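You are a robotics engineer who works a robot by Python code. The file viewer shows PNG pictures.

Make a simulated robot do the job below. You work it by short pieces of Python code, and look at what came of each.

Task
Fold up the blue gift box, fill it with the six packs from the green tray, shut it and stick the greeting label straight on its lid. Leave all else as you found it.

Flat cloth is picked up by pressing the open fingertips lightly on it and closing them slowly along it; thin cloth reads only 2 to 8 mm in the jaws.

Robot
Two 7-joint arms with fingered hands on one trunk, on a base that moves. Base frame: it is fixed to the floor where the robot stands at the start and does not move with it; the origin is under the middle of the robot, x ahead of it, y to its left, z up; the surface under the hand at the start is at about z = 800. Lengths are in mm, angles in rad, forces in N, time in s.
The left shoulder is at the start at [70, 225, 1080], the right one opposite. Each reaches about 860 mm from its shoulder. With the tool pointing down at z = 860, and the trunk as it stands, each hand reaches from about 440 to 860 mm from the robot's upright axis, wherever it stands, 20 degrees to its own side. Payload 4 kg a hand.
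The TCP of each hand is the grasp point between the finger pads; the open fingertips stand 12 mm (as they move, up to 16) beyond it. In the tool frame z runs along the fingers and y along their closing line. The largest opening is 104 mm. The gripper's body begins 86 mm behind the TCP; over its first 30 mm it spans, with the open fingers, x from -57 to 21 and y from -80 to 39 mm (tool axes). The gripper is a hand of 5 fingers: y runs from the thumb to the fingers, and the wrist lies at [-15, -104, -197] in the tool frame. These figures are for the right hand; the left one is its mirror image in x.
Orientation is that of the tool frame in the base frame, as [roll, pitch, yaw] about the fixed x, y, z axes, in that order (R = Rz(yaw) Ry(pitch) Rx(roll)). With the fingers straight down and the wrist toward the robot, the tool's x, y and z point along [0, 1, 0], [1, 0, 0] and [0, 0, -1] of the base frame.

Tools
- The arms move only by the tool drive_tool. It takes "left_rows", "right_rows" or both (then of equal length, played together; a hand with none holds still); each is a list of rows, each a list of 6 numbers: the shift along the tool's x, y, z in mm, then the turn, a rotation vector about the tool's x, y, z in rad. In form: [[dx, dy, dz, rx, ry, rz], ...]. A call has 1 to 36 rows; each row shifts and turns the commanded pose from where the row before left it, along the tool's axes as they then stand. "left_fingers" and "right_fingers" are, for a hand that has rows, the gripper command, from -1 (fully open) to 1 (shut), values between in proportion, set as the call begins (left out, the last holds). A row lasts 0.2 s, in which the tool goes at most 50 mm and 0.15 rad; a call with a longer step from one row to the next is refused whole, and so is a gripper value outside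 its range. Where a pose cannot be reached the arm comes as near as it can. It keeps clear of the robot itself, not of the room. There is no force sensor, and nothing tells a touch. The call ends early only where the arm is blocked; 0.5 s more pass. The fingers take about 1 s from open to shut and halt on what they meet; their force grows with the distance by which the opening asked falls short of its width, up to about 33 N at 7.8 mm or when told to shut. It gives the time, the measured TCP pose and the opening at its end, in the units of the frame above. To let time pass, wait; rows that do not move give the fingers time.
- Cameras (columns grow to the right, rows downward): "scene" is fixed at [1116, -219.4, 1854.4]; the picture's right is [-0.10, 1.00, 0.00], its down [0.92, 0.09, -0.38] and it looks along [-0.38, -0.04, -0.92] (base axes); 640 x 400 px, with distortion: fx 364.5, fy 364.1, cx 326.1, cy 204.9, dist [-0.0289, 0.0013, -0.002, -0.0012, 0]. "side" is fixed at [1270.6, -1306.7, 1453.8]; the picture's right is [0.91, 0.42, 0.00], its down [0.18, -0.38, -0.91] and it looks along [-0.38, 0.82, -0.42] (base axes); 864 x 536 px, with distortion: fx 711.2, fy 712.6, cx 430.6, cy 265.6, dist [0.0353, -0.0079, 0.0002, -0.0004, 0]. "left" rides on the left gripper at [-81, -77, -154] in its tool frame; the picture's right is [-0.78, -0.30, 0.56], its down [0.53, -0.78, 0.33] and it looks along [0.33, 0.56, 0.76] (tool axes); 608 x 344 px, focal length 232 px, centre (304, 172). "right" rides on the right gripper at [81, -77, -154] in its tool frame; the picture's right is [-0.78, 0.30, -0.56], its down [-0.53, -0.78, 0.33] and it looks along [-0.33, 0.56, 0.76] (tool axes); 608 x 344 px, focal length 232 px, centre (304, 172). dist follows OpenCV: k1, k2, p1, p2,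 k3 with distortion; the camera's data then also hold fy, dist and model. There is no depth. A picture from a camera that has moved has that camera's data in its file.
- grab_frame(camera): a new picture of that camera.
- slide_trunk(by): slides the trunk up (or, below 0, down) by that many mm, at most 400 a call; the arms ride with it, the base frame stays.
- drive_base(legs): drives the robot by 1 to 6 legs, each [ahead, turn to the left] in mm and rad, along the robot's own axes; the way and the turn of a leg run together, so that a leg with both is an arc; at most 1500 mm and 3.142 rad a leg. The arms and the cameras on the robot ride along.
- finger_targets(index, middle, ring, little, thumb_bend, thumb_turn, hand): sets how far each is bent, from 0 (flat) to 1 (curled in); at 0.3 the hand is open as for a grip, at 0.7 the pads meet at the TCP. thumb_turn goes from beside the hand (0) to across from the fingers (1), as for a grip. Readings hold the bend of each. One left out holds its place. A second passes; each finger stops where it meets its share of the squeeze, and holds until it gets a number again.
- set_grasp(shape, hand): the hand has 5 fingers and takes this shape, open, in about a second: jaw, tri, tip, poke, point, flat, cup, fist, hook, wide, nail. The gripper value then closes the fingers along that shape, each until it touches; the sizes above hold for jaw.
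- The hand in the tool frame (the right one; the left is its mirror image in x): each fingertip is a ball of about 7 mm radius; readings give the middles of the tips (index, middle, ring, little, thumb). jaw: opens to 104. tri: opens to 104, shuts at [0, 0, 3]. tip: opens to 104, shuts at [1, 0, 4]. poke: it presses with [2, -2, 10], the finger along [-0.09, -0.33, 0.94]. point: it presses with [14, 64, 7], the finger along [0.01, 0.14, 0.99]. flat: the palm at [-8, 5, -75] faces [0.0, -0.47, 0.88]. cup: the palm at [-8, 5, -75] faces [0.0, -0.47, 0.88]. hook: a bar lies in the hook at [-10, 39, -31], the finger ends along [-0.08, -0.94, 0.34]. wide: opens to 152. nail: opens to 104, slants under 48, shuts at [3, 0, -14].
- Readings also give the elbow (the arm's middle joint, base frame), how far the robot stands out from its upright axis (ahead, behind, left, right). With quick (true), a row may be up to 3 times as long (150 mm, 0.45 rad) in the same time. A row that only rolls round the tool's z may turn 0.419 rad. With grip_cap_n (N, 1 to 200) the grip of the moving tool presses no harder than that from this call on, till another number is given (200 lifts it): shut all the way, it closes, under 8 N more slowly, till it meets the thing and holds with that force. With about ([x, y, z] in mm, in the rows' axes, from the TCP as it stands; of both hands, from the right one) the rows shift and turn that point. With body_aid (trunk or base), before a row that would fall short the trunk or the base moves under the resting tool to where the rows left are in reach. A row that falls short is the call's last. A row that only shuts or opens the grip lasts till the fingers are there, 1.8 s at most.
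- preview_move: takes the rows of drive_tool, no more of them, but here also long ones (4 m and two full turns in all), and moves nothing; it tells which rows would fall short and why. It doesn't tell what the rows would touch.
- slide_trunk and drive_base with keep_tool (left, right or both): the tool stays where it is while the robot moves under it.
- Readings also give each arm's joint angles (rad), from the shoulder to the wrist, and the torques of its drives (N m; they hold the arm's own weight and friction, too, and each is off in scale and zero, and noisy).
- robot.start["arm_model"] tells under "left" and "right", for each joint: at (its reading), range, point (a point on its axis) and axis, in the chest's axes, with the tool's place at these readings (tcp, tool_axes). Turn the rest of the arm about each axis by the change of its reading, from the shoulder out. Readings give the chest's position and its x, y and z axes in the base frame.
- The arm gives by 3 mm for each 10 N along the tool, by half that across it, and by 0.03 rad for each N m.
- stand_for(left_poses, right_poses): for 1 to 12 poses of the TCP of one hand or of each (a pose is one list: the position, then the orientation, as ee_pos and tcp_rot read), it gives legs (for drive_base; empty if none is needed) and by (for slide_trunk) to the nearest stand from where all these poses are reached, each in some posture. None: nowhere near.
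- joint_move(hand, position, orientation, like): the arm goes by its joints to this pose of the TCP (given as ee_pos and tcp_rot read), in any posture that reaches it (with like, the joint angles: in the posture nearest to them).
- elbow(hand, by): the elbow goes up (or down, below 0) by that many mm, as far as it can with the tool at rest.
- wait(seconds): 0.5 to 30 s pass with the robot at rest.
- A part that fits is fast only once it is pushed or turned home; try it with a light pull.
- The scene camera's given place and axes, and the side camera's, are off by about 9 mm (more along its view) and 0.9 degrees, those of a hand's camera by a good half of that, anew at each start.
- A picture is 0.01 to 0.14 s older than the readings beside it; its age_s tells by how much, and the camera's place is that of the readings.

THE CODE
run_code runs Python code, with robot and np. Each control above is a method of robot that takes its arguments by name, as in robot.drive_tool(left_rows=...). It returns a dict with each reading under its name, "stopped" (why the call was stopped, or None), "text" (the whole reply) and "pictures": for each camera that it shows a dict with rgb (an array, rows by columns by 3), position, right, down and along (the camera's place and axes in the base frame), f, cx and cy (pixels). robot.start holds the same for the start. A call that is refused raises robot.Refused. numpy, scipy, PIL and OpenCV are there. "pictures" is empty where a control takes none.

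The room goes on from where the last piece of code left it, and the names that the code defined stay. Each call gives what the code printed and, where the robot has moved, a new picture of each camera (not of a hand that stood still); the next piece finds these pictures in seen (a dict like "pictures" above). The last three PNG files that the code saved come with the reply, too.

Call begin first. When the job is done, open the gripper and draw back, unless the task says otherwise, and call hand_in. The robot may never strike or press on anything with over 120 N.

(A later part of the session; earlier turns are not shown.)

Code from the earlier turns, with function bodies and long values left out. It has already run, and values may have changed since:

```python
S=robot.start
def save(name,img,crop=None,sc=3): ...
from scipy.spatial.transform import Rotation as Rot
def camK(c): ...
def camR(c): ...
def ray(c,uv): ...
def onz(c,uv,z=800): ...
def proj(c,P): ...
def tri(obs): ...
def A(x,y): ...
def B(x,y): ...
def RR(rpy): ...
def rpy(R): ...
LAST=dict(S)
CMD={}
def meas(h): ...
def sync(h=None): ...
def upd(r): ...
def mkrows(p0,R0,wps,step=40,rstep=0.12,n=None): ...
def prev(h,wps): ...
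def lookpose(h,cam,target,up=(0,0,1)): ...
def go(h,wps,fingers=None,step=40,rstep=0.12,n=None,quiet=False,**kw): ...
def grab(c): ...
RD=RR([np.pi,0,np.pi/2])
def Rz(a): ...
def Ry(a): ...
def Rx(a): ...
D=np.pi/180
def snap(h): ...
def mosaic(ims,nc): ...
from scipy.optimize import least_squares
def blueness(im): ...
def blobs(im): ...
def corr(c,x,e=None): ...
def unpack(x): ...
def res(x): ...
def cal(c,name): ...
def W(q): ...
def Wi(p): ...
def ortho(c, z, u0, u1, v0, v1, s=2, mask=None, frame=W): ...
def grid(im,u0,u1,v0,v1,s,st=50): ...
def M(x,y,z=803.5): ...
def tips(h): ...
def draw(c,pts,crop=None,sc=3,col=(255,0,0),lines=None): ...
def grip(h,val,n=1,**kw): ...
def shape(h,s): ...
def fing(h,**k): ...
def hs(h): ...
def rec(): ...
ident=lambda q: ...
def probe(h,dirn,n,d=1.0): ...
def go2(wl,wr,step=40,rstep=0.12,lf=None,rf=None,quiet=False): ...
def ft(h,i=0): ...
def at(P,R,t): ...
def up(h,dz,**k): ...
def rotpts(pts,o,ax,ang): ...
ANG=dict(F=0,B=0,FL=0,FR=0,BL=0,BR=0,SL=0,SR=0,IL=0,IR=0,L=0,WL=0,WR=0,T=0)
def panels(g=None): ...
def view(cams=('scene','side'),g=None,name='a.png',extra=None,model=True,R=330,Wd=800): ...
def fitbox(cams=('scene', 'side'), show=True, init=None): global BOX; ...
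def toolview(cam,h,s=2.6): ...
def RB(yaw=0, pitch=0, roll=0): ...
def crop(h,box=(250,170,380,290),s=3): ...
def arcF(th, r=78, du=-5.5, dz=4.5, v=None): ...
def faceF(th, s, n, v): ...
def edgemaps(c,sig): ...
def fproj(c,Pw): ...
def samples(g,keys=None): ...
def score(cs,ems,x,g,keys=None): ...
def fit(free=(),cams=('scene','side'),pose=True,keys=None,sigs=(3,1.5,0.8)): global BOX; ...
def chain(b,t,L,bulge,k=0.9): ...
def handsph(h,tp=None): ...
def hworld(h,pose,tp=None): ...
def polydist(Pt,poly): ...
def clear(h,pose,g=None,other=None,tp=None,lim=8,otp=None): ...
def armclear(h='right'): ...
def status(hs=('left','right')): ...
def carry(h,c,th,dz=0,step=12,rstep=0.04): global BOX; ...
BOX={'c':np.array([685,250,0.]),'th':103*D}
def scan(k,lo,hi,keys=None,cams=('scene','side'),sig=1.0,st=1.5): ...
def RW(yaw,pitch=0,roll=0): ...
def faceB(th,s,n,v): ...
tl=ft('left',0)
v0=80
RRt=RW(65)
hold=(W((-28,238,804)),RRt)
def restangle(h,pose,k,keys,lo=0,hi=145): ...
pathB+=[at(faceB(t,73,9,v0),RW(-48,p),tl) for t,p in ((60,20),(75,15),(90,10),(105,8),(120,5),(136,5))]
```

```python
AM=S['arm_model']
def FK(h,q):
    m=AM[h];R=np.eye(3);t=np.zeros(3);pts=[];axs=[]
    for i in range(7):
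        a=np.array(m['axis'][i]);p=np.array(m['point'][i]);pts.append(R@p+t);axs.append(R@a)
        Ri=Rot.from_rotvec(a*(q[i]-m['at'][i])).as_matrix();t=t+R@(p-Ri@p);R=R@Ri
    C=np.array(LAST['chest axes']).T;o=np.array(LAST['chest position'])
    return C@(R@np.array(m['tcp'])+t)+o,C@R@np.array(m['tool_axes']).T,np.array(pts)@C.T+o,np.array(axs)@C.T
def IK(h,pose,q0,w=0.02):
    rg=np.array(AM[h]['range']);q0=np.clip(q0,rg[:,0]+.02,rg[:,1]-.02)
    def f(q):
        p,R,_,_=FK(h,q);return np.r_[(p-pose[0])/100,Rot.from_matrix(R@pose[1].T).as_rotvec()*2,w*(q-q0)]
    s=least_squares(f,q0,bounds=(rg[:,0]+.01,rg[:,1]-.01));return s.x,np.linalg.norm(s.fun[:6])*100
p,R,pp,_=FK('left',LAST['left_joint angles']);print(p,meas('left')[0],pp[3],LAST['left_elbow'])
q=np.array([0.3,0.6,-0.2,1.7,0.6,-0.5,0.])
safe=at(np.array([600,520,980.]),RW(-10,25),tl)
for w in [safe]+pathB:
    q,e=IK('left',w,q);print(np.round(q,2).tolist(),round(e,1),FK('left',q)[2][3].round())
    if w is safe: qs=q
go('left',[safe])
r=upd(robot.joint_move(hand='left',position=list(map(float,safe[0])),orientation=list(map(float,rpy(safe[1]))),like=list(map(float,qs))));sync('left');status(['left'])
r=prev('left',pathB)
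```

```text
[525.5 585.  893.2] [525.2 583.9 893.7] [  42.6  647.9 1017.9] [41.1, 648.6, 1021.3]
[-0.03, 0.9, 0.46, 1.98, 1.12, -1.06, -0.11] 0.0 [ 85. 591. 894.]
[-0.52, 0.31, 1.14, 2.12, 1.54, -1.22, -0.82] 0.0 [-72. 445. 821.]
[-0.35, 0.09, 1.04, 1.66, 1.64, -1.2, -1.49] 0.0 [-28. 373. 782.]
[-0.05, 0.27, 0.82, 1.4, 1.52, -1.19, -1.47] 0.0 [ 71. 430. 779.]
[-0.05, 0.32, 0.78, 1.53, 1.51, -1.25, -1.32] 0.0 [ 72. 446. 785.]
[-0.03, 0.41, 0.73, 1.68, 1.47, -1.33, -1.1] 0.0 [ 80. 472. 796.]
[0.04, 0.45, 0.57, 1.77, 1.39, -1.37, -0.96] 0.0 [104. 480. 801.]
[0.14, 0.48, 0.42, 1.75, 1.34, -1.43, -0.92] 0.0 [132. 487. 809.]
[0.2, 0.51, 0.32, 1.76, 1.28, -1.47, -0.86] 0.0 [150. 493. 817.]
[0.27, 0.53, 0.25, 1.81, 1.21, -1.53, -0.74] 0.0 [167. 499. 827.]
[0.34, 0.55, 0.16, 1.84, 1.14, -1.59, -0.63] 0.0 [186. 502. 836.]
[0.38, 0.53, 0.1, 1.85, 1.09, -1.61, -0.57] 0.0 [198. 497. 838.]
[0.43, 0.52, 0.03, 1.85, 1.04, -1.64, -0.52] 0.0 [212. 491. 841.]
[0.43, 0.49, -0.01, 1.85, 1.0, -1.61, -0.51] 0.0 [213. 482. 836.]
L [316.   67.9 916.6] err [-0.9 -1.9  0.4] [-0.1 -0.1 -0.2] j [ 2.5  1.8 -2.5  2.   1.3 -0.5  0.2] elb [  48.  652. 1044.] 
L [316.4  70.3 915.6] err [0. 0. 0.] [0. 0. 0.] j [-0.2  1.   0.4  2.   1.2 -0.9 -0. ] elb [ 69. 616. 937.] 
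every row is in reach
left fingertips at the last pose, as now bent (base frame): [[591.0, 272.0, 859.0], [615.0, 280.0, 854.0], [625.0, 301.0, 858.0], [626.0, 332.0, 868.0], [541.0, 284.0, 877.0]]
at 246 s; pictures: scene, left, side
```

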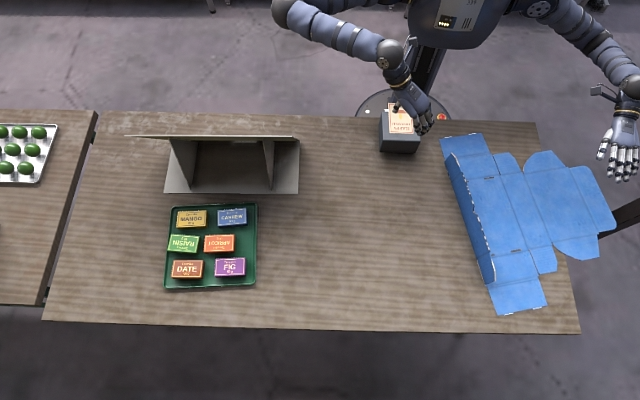

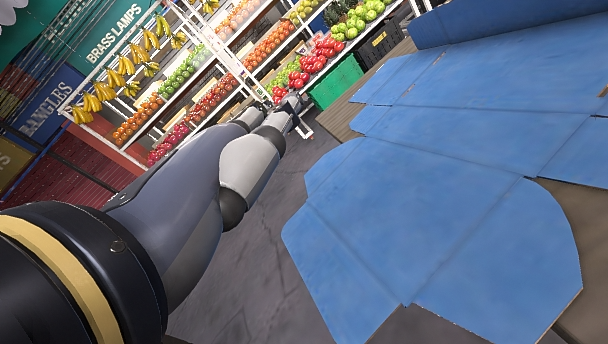

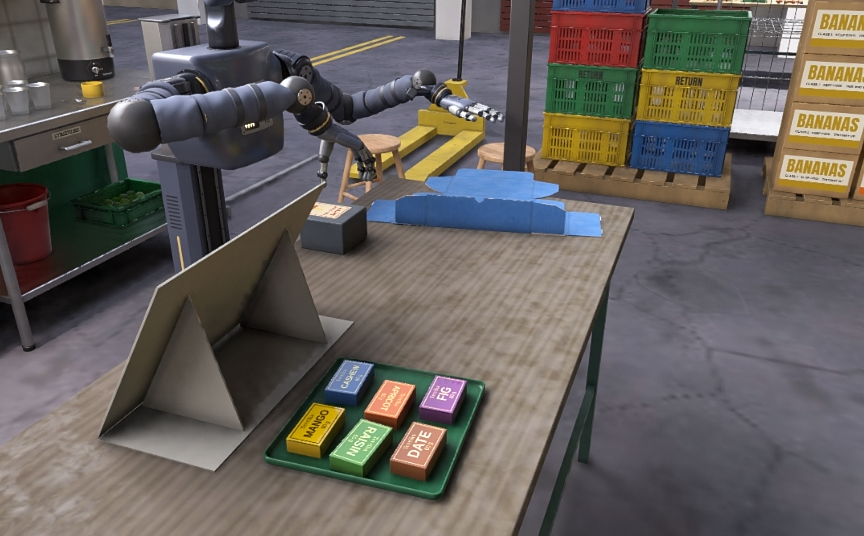

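```python
go('right',[(hold[0]+(0,-20,140),RRt),(hold[0]+(0,0,25),RRt)],quiet=True);go('right',[hold],step=10)
go('left',pathB[:2]);go('left',pathB[2:3],step=25)
go('left',pathB[3:6],step=15)
ANG['B']=35;fit(('B','L'),pose=True,sigs=(3,1.5))
view(Wd=700)
```

```text
R [-27.1 236.5 813.8] err [ 0.9 -1.5  9.8] [ 0.4 -0.7 -0. ] j [ 1.5  0.4 -1.8  1.9  1.1 -0.8  0.5] elb [ 383. -236. 1071.] board 182
L [413.9 248.8 666.2] err [ 2.3 -0.9  0.6] [ 0.2  0.1 -0. ] j [-0.5  0.2  0.9  1.7  1.8 -1.  -1.5] elb [-62. 404. 801.] 
L [366.9 119.7 666.5] err [ 2.2 -2.9  0.9] [ 0.2  0.1 -0.1] j [-0.2  0.4  0.7  1.4  1.7 -1.  -1.5] elb [ 43. 469. 790.] 
L [267.2 111.9 800.8] err [ 3.2 -1.1 -1. ] [ 0.2 -0.   0.3] j [-0.1  0.7  0.4  1.8  1.6 -1.1 -0.9] elb [ 71. 537. 835.] 
BOX [681.4 250.5] 103.86 {'B': 32.2, 'L': 1.1} 683
at 257 s; pictures: scene, right, left, side, a.png
```

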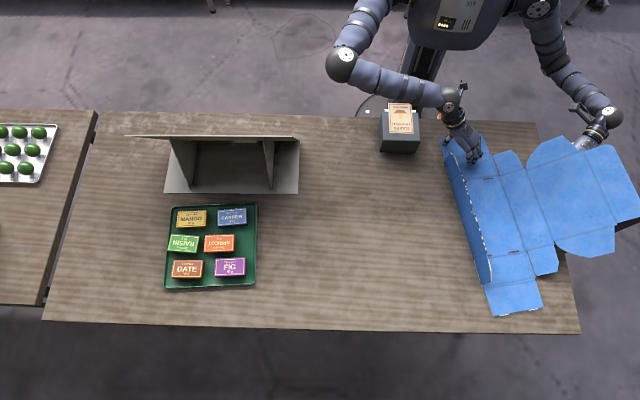

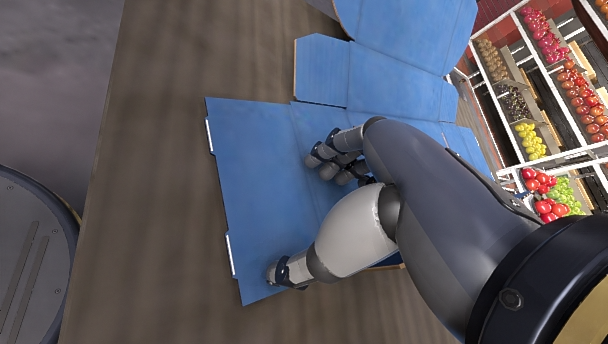

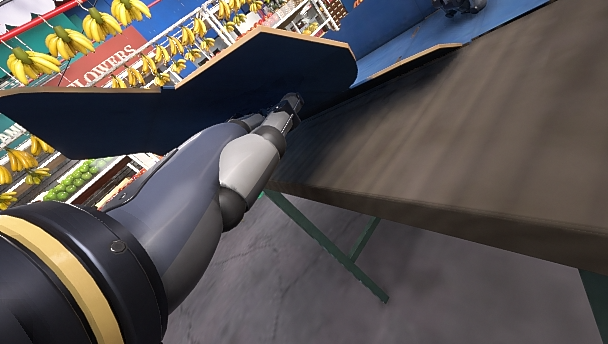

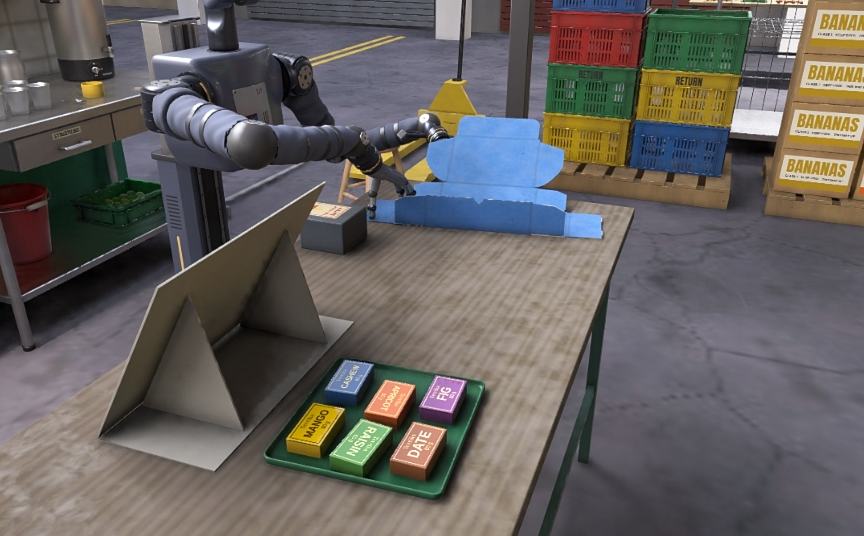

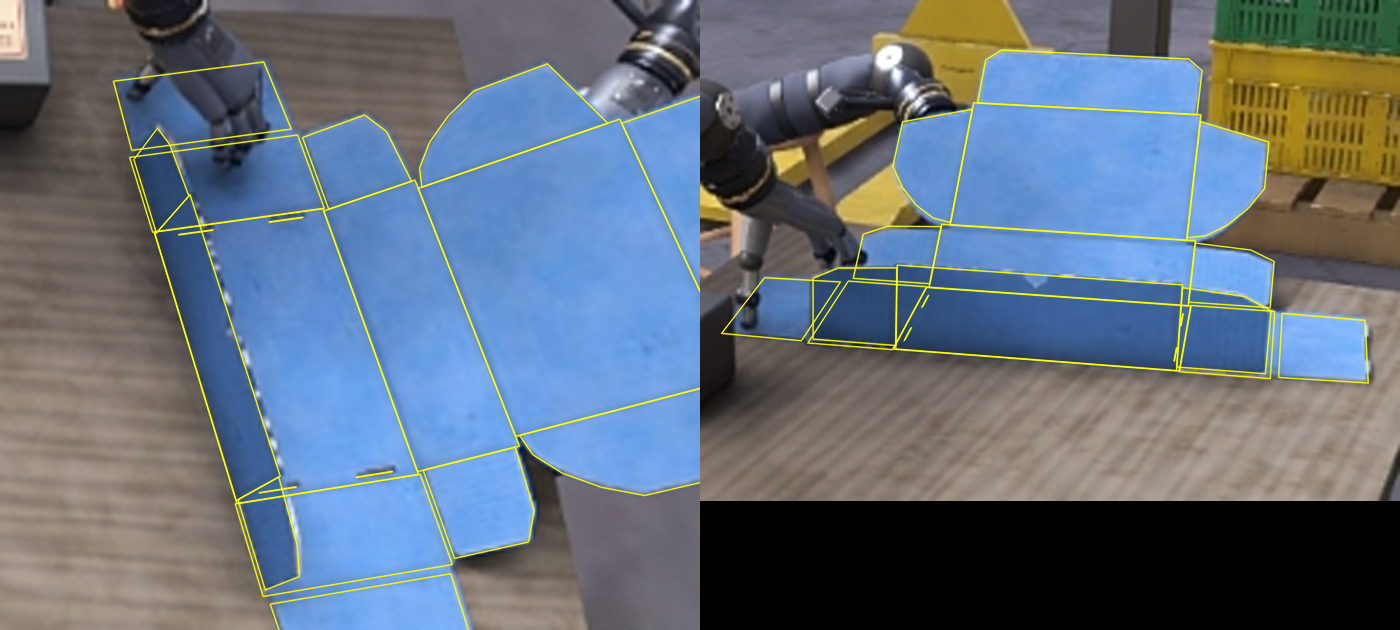

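```python
pb=[at(W((150,v0,866)),RW(-45,25),tl)]+[at(faceB(t,73,9,v0),RW(-48,p),tl) for t,p in ((60,20),(75,15),(90,10),(105,8))]
go('left',pb,step=18)
print(LAST['left_joint torques'],LAST['left_fingertips'][:2])
ANG['B']=98;ANG['L']=0;fit(('B','L'),pose=True,sigs=(5,3,1.5))
view(Wd=700)
```

```text
L [162.4 111.7 838.5] err [ 4.2 -1.2  1.7] [-0.1 -0.4  0.2] j [ 0.4  0.8 -0.1  1.8  1.3 -1.4 -0.5] elb [188. 553. 880.] 
[11.25, 7.41, 3.75, 2.79, 0.57, 0.82, -0.22] [[-14.0, 98.3, -26.5], [11.2, 105.4, -20.6]]
BOX [692.8 216.6] 96.99 {'B': 82.3, 'L': 7.1} 660
at 260 s; pictures: scene, left, side, a.png
```

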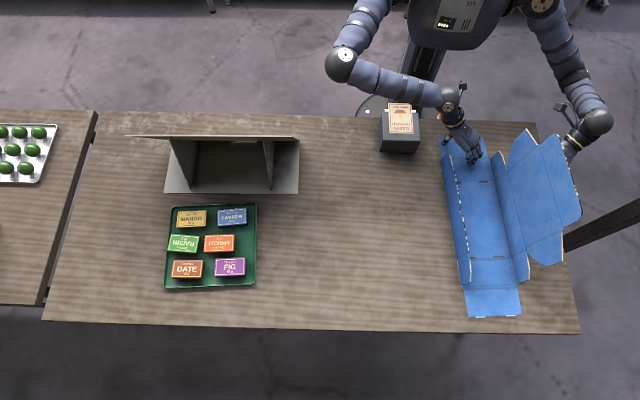

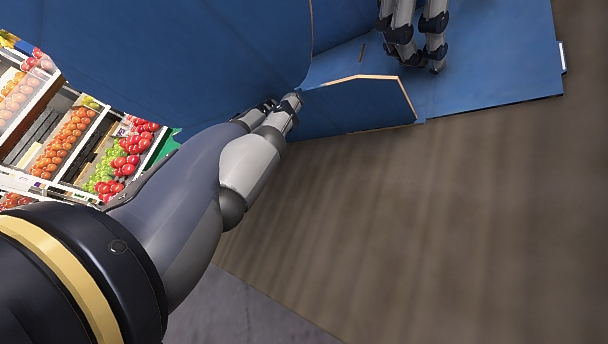

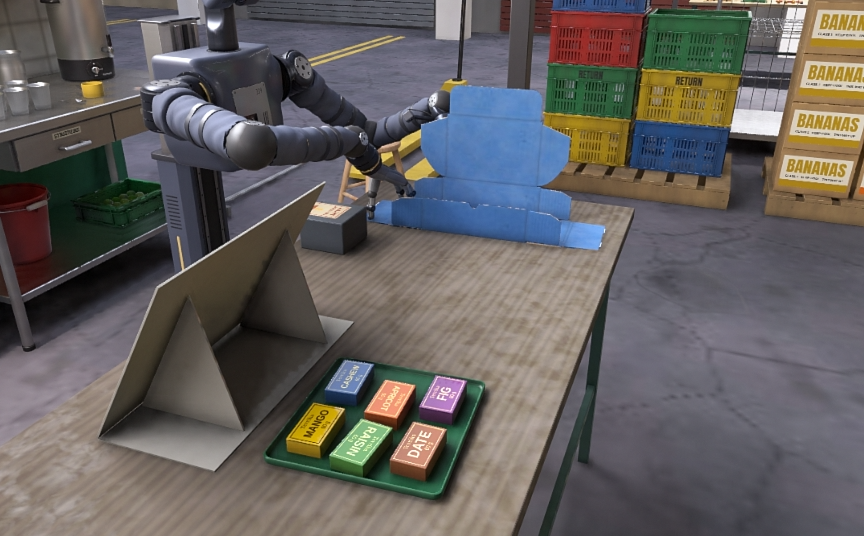

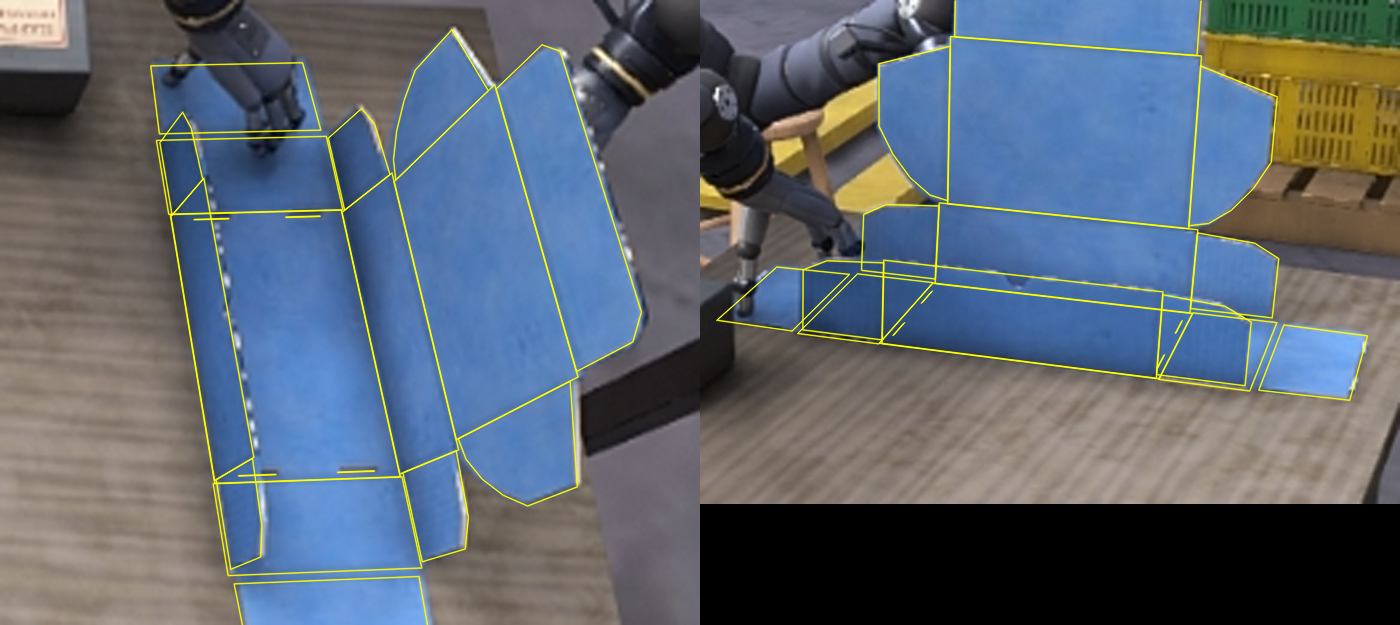

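```python
upd(robot.wait(seconds=20))
fit(('B','L'),sigs=(2,1))
print(Wi(tips('left')[:2]),LAST['left_joint torques'])
go('left',[at(W((150,95,858)),RW(-48,20),tl),at(W((185,95,850)),RW(-48,25),tl)],step=10)
print(LAST['left_joint torques'])
scan('B',30,90,['B','L','T','WL','WR','BR']);fit(('B','L'),sigs=(3,1.5))
view(Wd=600)
```

```text
BOX [692.8 217.3] 97.06 {'B': 80.6, 'L': 8.0} 594
[[100.4  94.6 878.8]
 [105.1  70.1 876.6]] [10.13, 7.65, 3.1, 2.19, 0.15, 0.43, -0.2]
L [256.2 128.8 786.5] err [ 1.3 -0.4  0.3] [ 0.4 -0.2  0.2] j [ 0.1  0.7  0.2  1.6  1.6 -1.2 -1. ] elb [126. 550. 852.] 
[9.42, 10.89, 4.57, 4.07, 0.81, 0.76, -0.17]
B [(52.5, 213), (84.0, 102)]
BOX [692.7 217.5] 97.34 {'B': 50.1, 'L': 10.3} 678
at 283 s; pictures: scene, left, side, a.png
```

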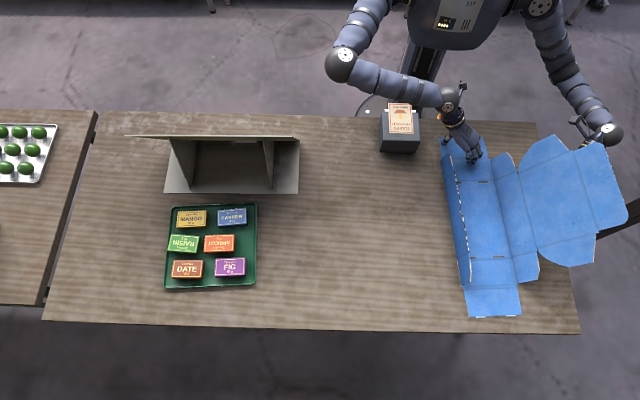

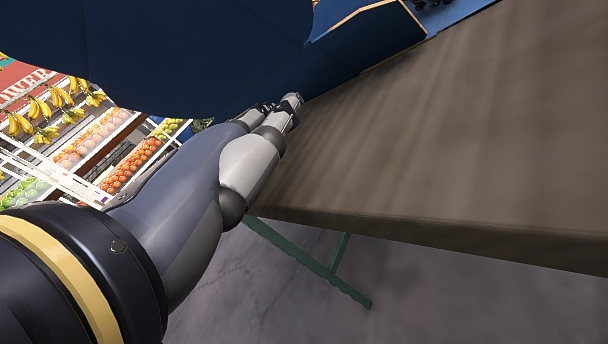

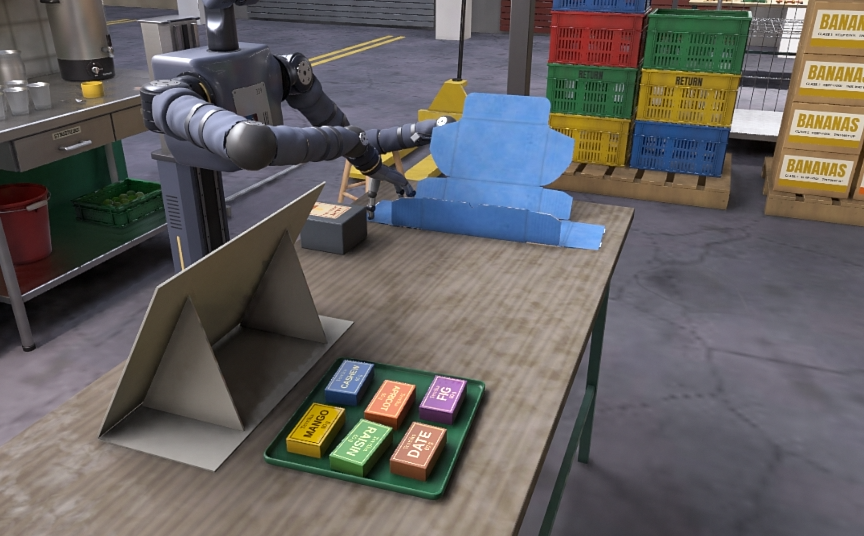

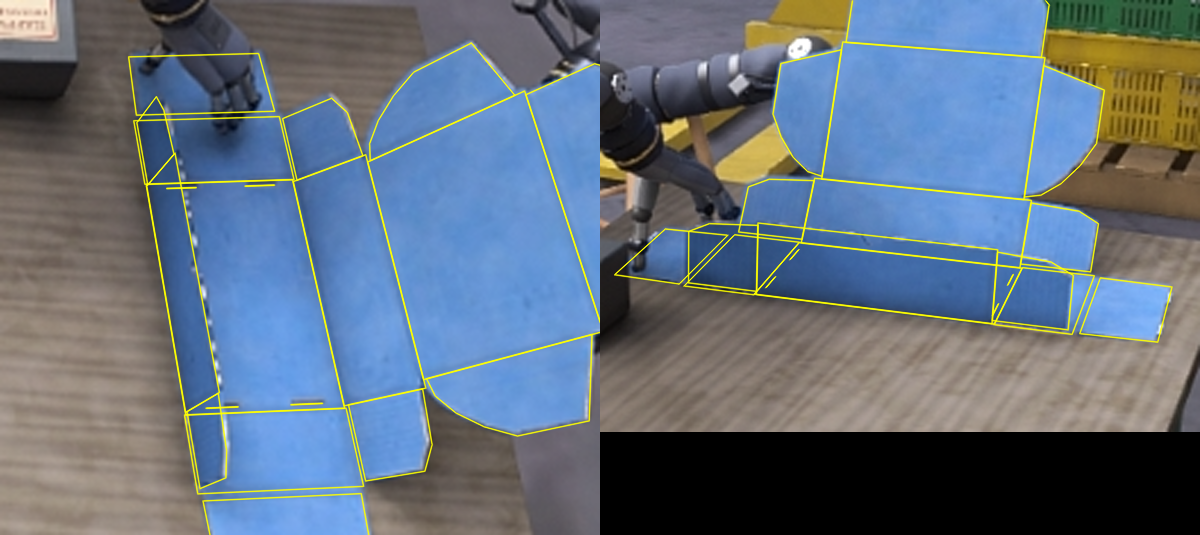

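```python
up('right',30,quiet=True);grip('right',-1);hs('right')
RRt=RB(-45);hold=(W((-24,226,803.5)),RRt)
print(clear('right',hold,dict(B=135,L=8),lim=4))
go('right',[(hold[0]+(0,0,28),RRt)],quiet=True);go('right',[hold],step=10)
v0=108
def pushB(seq,yaw=-55):
    go('left',[at(faceB(t,s,9,v0),RW(yaw,p),tl) for t,s,p in seq],step=12)
    ANG['B']=seq[-1][0]-5;fit(('B','L'),sigs=(4,2,1));print(Wi(tips('left')[:2]).ravel(),LAST['left_joint torques'])
pushB([(48,74,25),(60,76,20),(75,77,15),(90,76,10),(102,73,8)])
pushB([(108,71,8),(118,68,5)])
view(Wd=600)
```

```text
right jaw 98.7 [0.3, 0.3, 0.3, 0.3, 0.34, 0.97] [[6.1, 57.6, 3.0], [-11.3, 58.7, 3.6], [-27.9, 60.0, 0.1], [-43.3, 57.5, -19.7], [-0.4, -59.9, 0.8]]
{'BL:i2': 4, 'BL:i1': 4, 'WL:palm': -3, 'WL:r1': -1, 'SL:r3': -7, 'SL:i3': -6, 'SL:m3': -6, 'IL:t3': -8, 'tab:m3': -7, 'tab:i3': -6, 'tab:t3': -4, 'tab:r3': -4}
R [-24.  226.2 812.2] err [-0.   0.2  8.7] [ 0.9 -1.2  0.2] j [ 1.5  0.4 -1.7  1.9  0.9 -0.9  0.8] elb [ 384. -232. 1062.] board 180
L [165.3 140.  839.6] err [ 3.  -0.2  2.3] [ 0.2 -0.2  0.1] j [ 0.5  0.8 -0.2  1.8  1.3 -1.4 -0.6] elb [197. 549. 886.] 
BOX [691.7 220.1] 97.6 {'B': 103.6, 'L': -0.3} 568
[ 77.1 107.9 877.9  77.7  81.8 873.1] [11.6, 7.42, 4.39, 3.03, 0.99, 0.86, -0.28]
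L [147.5 139.  834.1] err [ 1.  -1.6  1. ] [ 0.1 -0.4  0.1] j [ 0.5  0.7 -0.2  1.8  1.3 -1.4 -0.5] elb [210. 542. 887.] 
BOX [692.1 219.2] 96.97 {'B': 117.4, 'L': 1.5} 811
[ 56.8 107.4 869.5  60.6  82.2 863.9] [12.01, 6.0, 3.85, 2.44, 0.52, 0.78, -0.18]
at 297 s; pictures: scene, right, left, side, a.png
```

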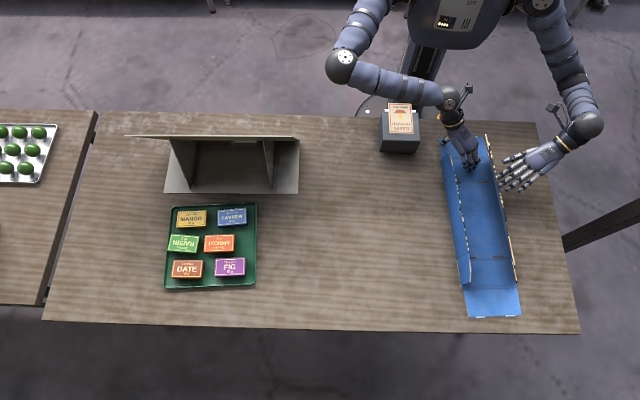

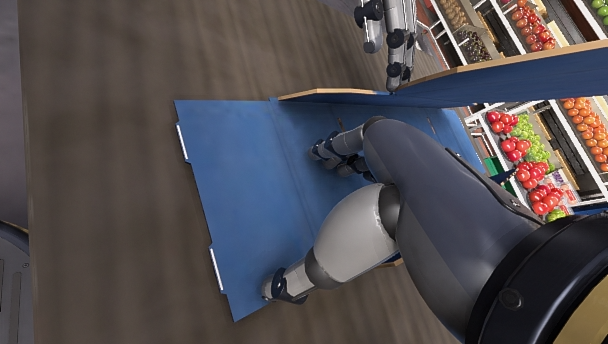

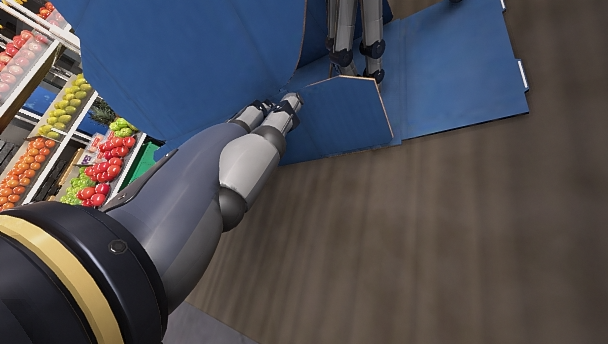

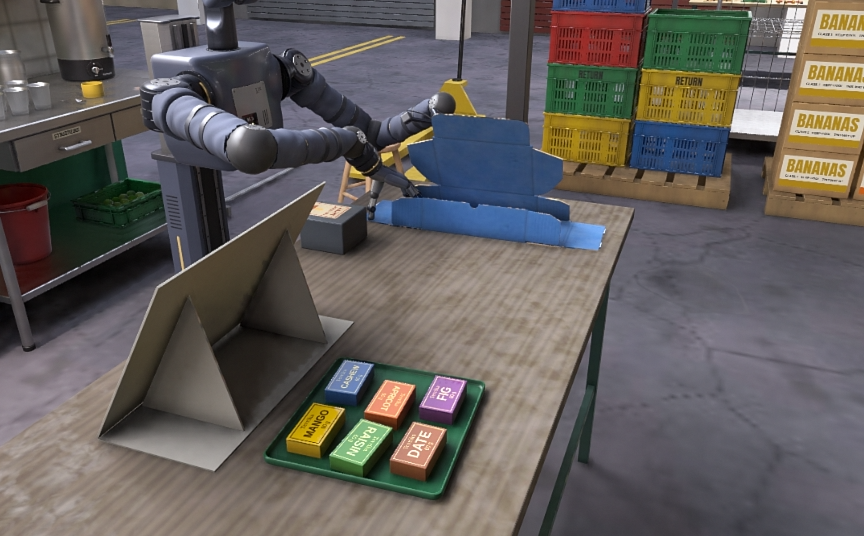

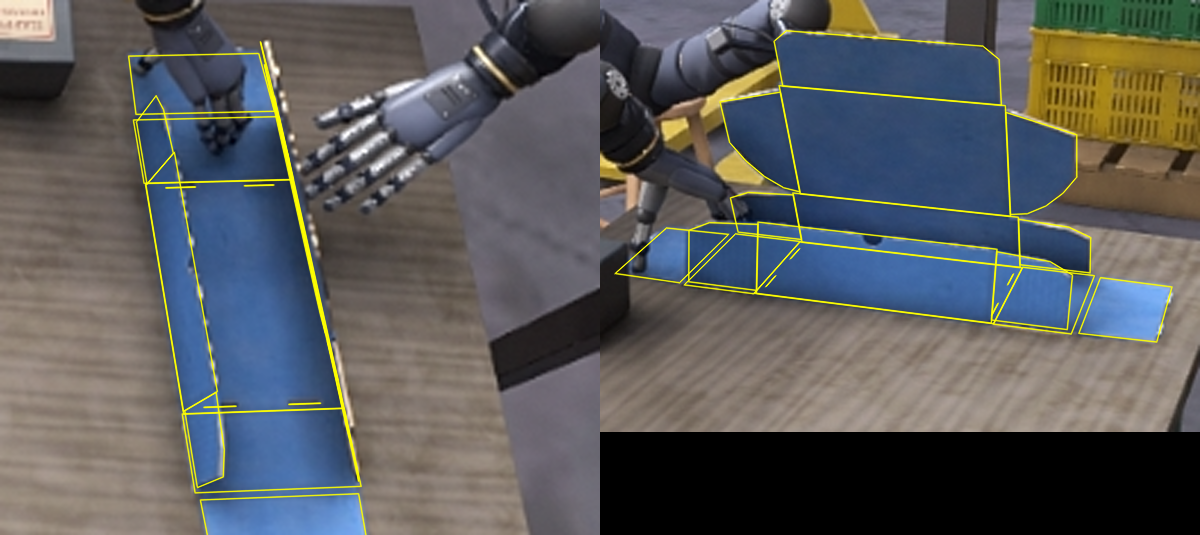

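```python
pushB([(128,67,5)])
pushB([(135,66,5)])
view(('side','right'),Wd=500,name='b.png')
upd(robot.wait(seconds=3))
go('left',[at(faceB(t,s,9,v0),RW(-55,p),tl) for t,s,p in ((120,68,5),(100,70,8),(80,70,12),(62,70,18))],step=12)
scan('B',60,110,['B','L','T','WL','WR','BR']);fit(('B','L','F'),sigs=(2,1))
view(Wd=600)
```

```text
L [137.6 141.  828.7] err [ 1.6 -0.6  1.5] [-0.  -0.3  0.3] j [ 0.5  0.7 -0.3  1.8  1.2 -1.4 -0.5] elb [214. 536. 881.] 
BOX [692.5 220. ] 97.23 {'B': 118.1, 'L': 0.4} 766
[ 49.2 108.2 861.7  50.4  83.5 856.7] [11.48, 5.72, 4.07, 3.09, 0.79, 1.04, -0.28]
L [130.8 141.9 823.3] err [0.8 0.7 1.4] [-0.1 -0.5  0. ] j [ 0.5  0.7 -0.3  1.8  1.2 -1.4 -0.5] elb [216. 536. 879.] 
BOX [689.5 220.1] 97.14 {'B': 119.1, 'L': 21.4} 690
[ 41.8 106.8 856.6  41.8  81.  854.2] [10.98, 6.09, 4.16, 2.73, 0.51, 0.87, -0.22]
L [203.5 136.8 805.9] err [ 1.3  0.2 -0.3] [ 0.3 -0.1  0.2] j [ 0.3  0.8  0.   1.7  1.5 -1.3 -0.9] elb [152. 557. 867.] 
B [(91.5, 161), (103.5, 129), (106.5, 127)]
BOX [689.9 219.3] 97.05 {'B': 90.0, 'L': 22.8, 'F': 97.7} 545
at 310 s; pictures: scene, left, side, b.png, a.png
```

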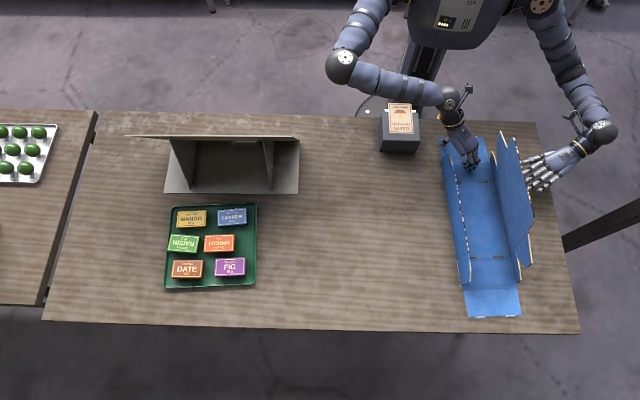

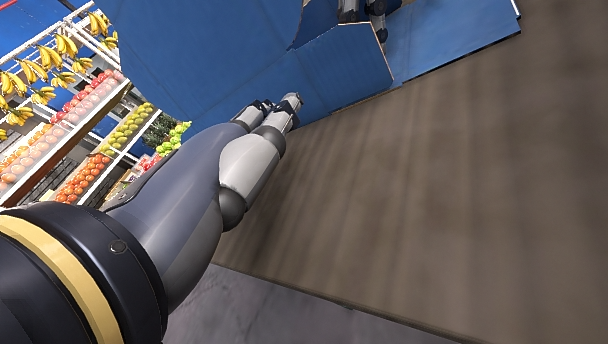

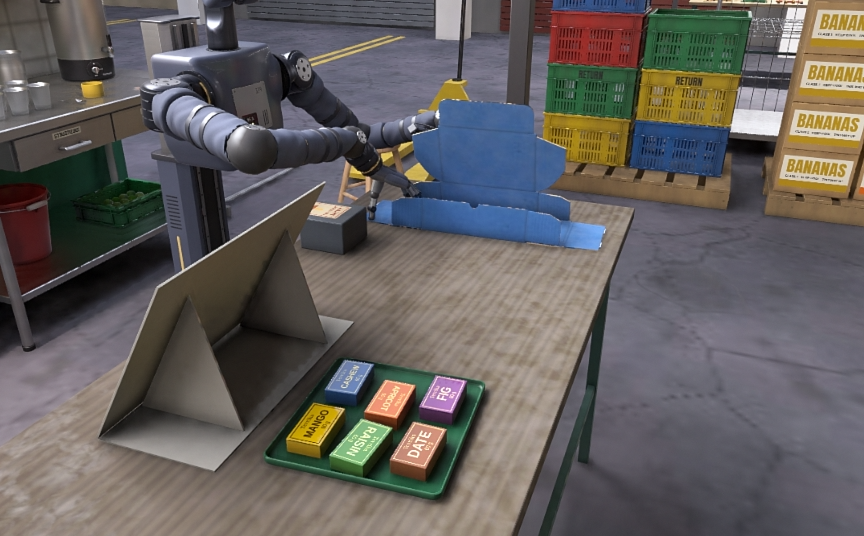

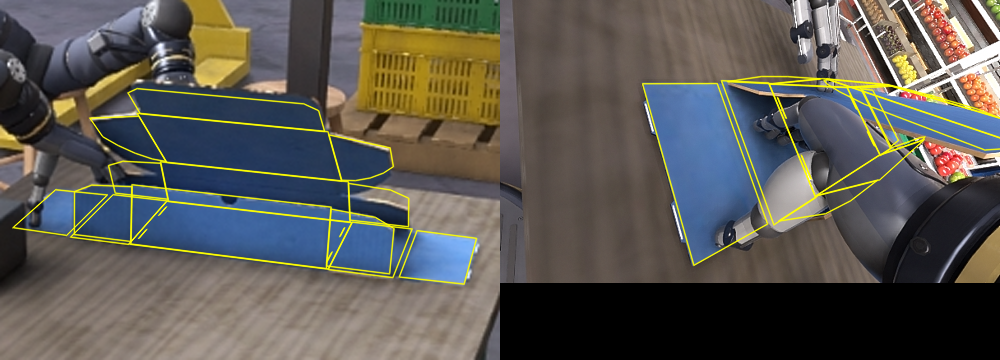

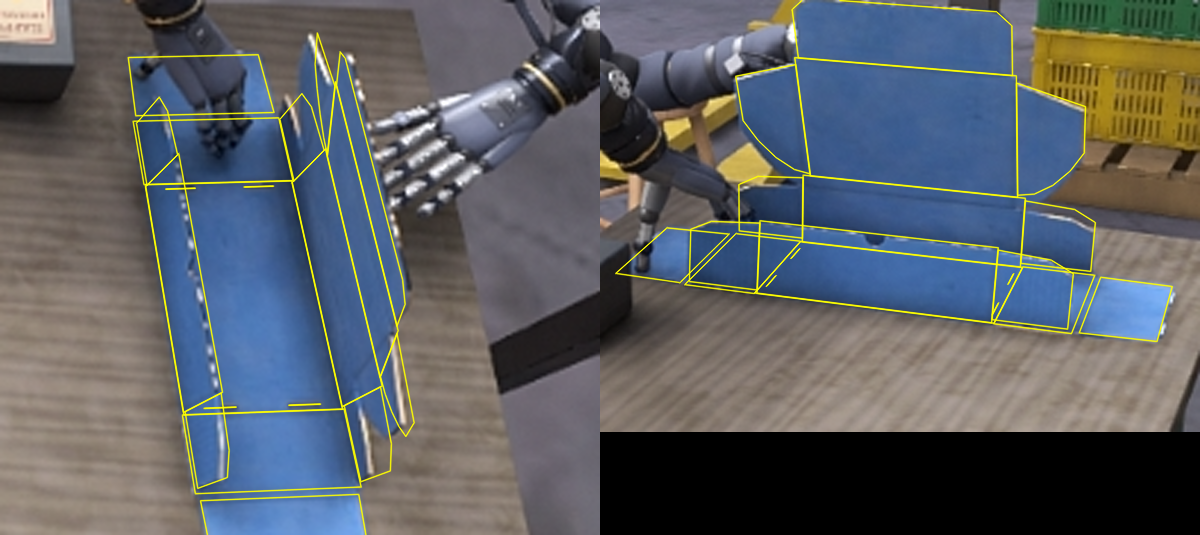

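```python
def scan2(k1,r1,k2,r2,keys,cams=('scene','side'),sig=1.2):
    cs=[cal(grab(n),n) for n in cams];ems=[edgemaps(c,sig) for c in cs]
    s=np.array([[score(cs,ems,(*BOX['c'][:2],BOX['th']),{k1:a,k2:b},keys) for b in r2] for a in r1])
    i,j=np.unravel_index(s.argmax(),s.shape);ANG[k1]=float(r1[i]);ANG[k2]=float(r2[j]);print(k1,r1[i],k2,r2[j],round(s.max()))
BOX={'c':np.array([692,219.5,0.]),'th':97.1*D}
scan2('B',np.arange(92,116,2),'L',np.arange(-6,22,2),['B','L','T','WL','WR','BR','BL'],('scene','side','left'))
ANG['F']=94;fit(('B','L','F'),('scene','side','left','right'),sigs=(1,.8))
view(('scene','side','left','right'),Wd=600)
```

```text
B 110 L -4 289
BOX [689.7 219.3] 97.09 {'B': 109.5, 'L': -3.7, 'F': 97.2} 731
at 314 s; pictures: a.png
```

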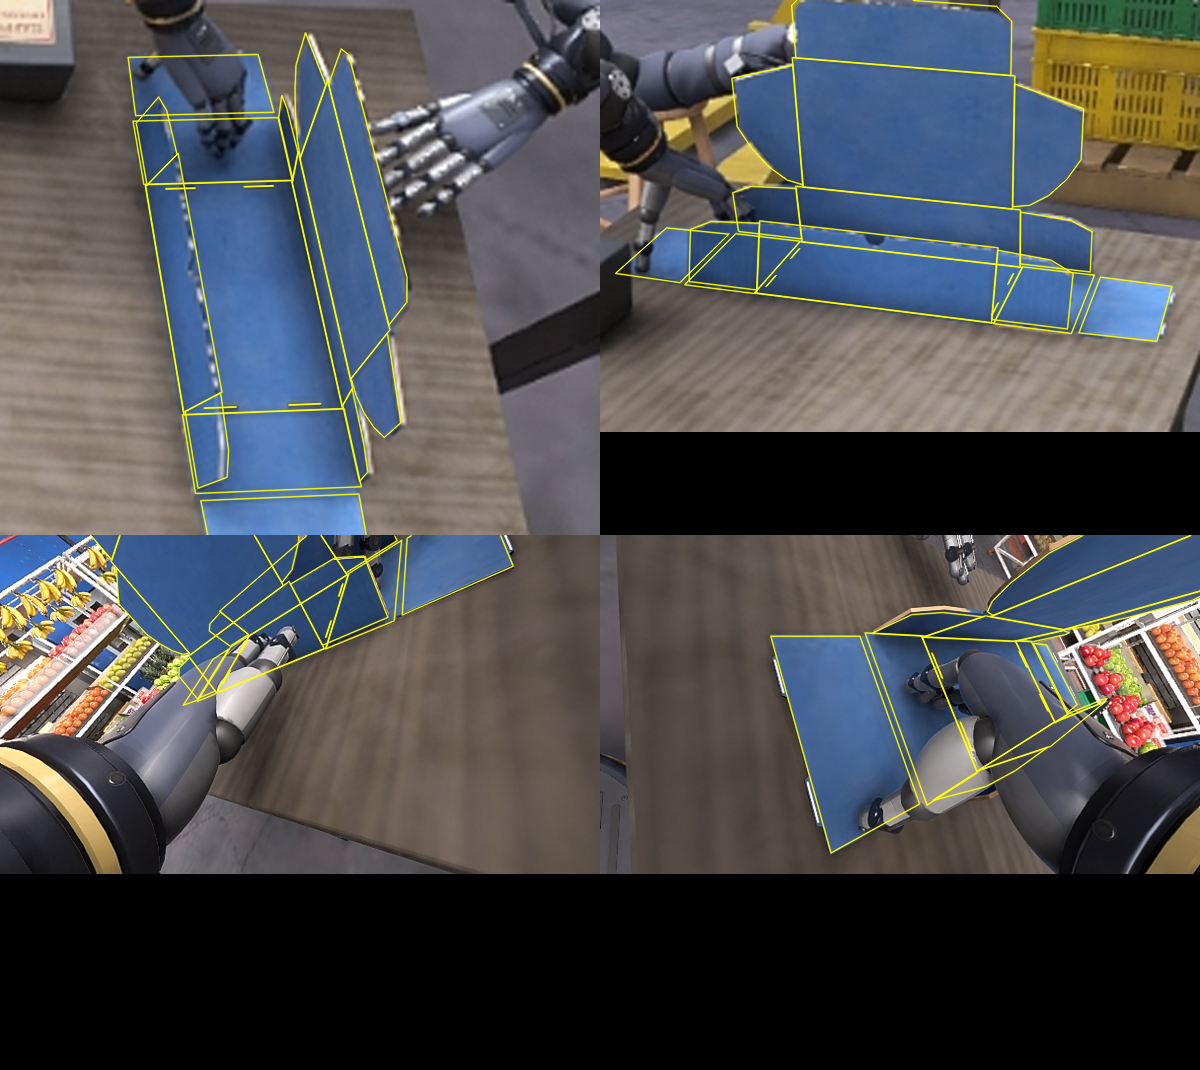

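```python
def lidpt(B_,L_,T_,st,n,v):
    a,b,c=B_*D,(B_+L_)*D,(B_+L_+T_)*D
    p=np.array([81.5,802.5])+79.5*np.array([np.cos(a),np.sin(a)])+161*np.array([np.cos(b),np.sin(b)])+st*np.array([np.cos(c),np.sin(c)])+n*np.array([np.sin(c),-np.cos(c)])
    return W((p[0],v,p[1]))
p,R=CMD['left'];go('left',[(p+(-20,60,90),R)],quiet=True)
shape('left','jaw');grip('left',-1);hs('left');tl=ft('left',1)
RL=RW(-55,15)
st=lidpt(108,-3,0,40,-25,50)
pre=[at(st+(-30,150,70),RL,tl),at(st+(0,0,70),RL,tl),at(st,RL,tl)]
seq=[(108,-3,0),(98,-9,-2),(88,-15,-3),(78,-21,-5),(70,-22,-5)]
pl_=[at(lidpt(*s,40,-9,50),RL,tl) for s in seq]
for w in pre: print(clear('left',w,None,CMD['right']))
for w,s in zip(pl_,seq): print(clear('left',w,dict(B=s[0],L=s[1],T=s[2]),CMD['right']))
r=prev('left',pre+pl_)
```

```text
left jaw 104.3 [0.3, 0.29, 0.3, 0.34, 0.3, 0.97] [[-6.1, 59.1, 3.6], [10.1, 59.5, 3.8], [26.8, 60.1, -0.2], [42.3, 54.3, -17.0], [-0.2, -60.4, 1.6]]
{'hands i3-palm': 291}
{'hands i3-wrist': 221}
{'T:m1': -8, 'T:m2': -8, 'T:i2': -7, 'T:i1': -7, 'T:r2': -7, 'T:r3': -6, 'T:l2': -2, 'T:l3': -2, 'T:r1': 1, 'T:m3': 4, 'hands t3-palm': 176}
{'T:i2': -11, 'T:r3': -8, 'T:m2': -7, 'T:m3': -7, 'T:r2': -4, 'T:i1': -4, 'T:i3': -3, 'T:m1': 0, 'hands t3-palm': 186}
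{'T:r2': -10, 'T:r3': -10, 'T:m2': -5, 'T:i1': -4, 'T:i2': -4, 'T:m1': -4, 'T:l2': -2, 'T:l3': -2, 'T:m3': -1, 'T:r1': 3, 'T:i3': 3, 'hands i3-palm': 226}
{'T:l3': -7, 'T:r3': -6, 'T:r2': -4, 'T:l2': -3, 'T:m3': 1, 'T:m2': 4, 'T:r1': 4, 'T:m1': 5, 'T:i1': 6, 'T:i2': 6, 'T:i3': 7, 'hands i3-palm': 252}
{'T:l3': -7, 'T:r3': -3, 'T:m3': 1, 'T:r2': 5, 'T:i3': 6, 'T:l2': 7, 'hands i3-palm': 274}
{'T:l3': -2, 'T:r3': -2, 'T:m3': 1, 'T:i3': 6, 'hands i3-palm': 288}
every row is in reach
left fingertips at the last pose, as now bent (base frame): [[598.0, 442.0, 1031.0], [611.0, 450.0, 1031.0], [625.0, 461.0, 1035.0], [631.0, 478.0, 1050.0], [536.0, 540.0, 1002.0]]
at 320 s; pictures: scene, left, side
```

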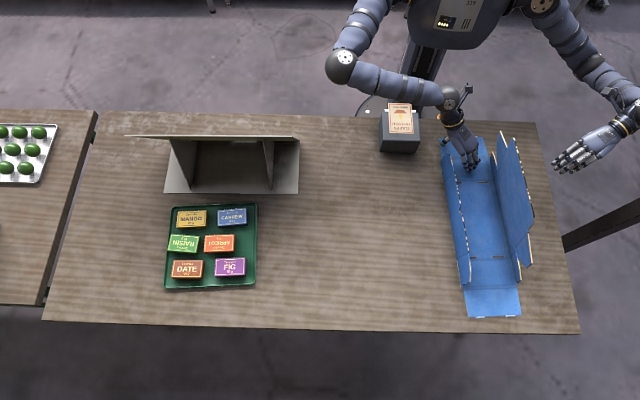

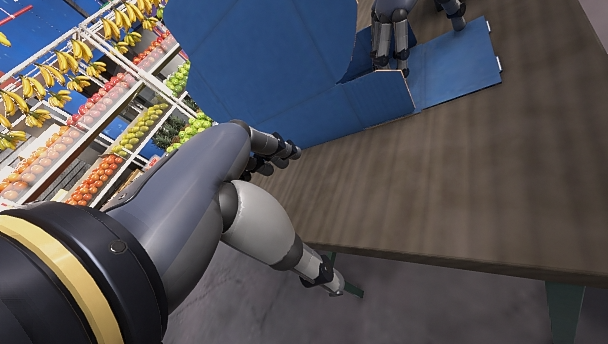

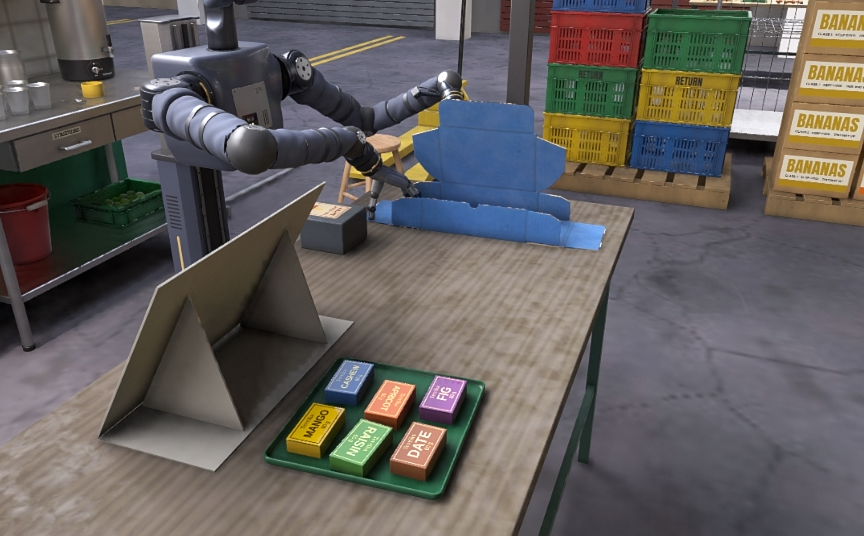

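```python
st=lidpt(108,-3,0,52,-48,50)
pre=[at(st+(-30,230,0),RL,tl),at(st+(-20,150,80),RL,tl),at(st+(0,0,80),RL,tl),at(st,RL,tl)]
print([clear('left',w) for w in pre])
go('left',pre)
go('left',pl_[1:],step=20)
scan2('B',np.arange(60,90,2),'L',np.arange(-36,-6,3),['B','L','WL','WR','BR','BL'])
view(Wd=500,name='b.png')
go('left',pl_[::-1][1:4]+[at(lidpt(100,-3,0,52,-45,50),RL,tl)],step=25)
scan2('B',np.arange(80,108,2),'L',np.arange(-20,8,2),['B','L','T','WL','WR','BR','BL'])
view(Wd=600)
```

```text
[{}, {}, {}, {'T:l3': 5, 'T:l2': 6}]
L [   1.5   85.5 1059. ] err [-0.9 -0.7 -0.7] [ 0.2 -0.6 -0.1] j [ 1.2  0.5 -0.5  1.6  1.3 -1.5 -0.2] elb [ 357.  471. 1001.] 
L [ 286.9   84.9 1018.4] err [ 0.4 -1.4 -0.6] [ 0.2 -0.  -0. ] j [ 1.   0.9 -0.2  1.4  1.6 -1.7 -0.7] elb [251. 589. 993.] 
B 60 L -12 189
L [  44.1   86.  1074.4] err [ 0.1 -0.3 -0.6] [ 0.4 -0.1  0. ] j [ 1.2  0.6 -0.5  1.6  1.4 -1.6 -0.2] elb [ 343.  495. 1006.] 
B 88 L 4 211
at 333 s; pictures: scene, left, side, b.png, a.png
```

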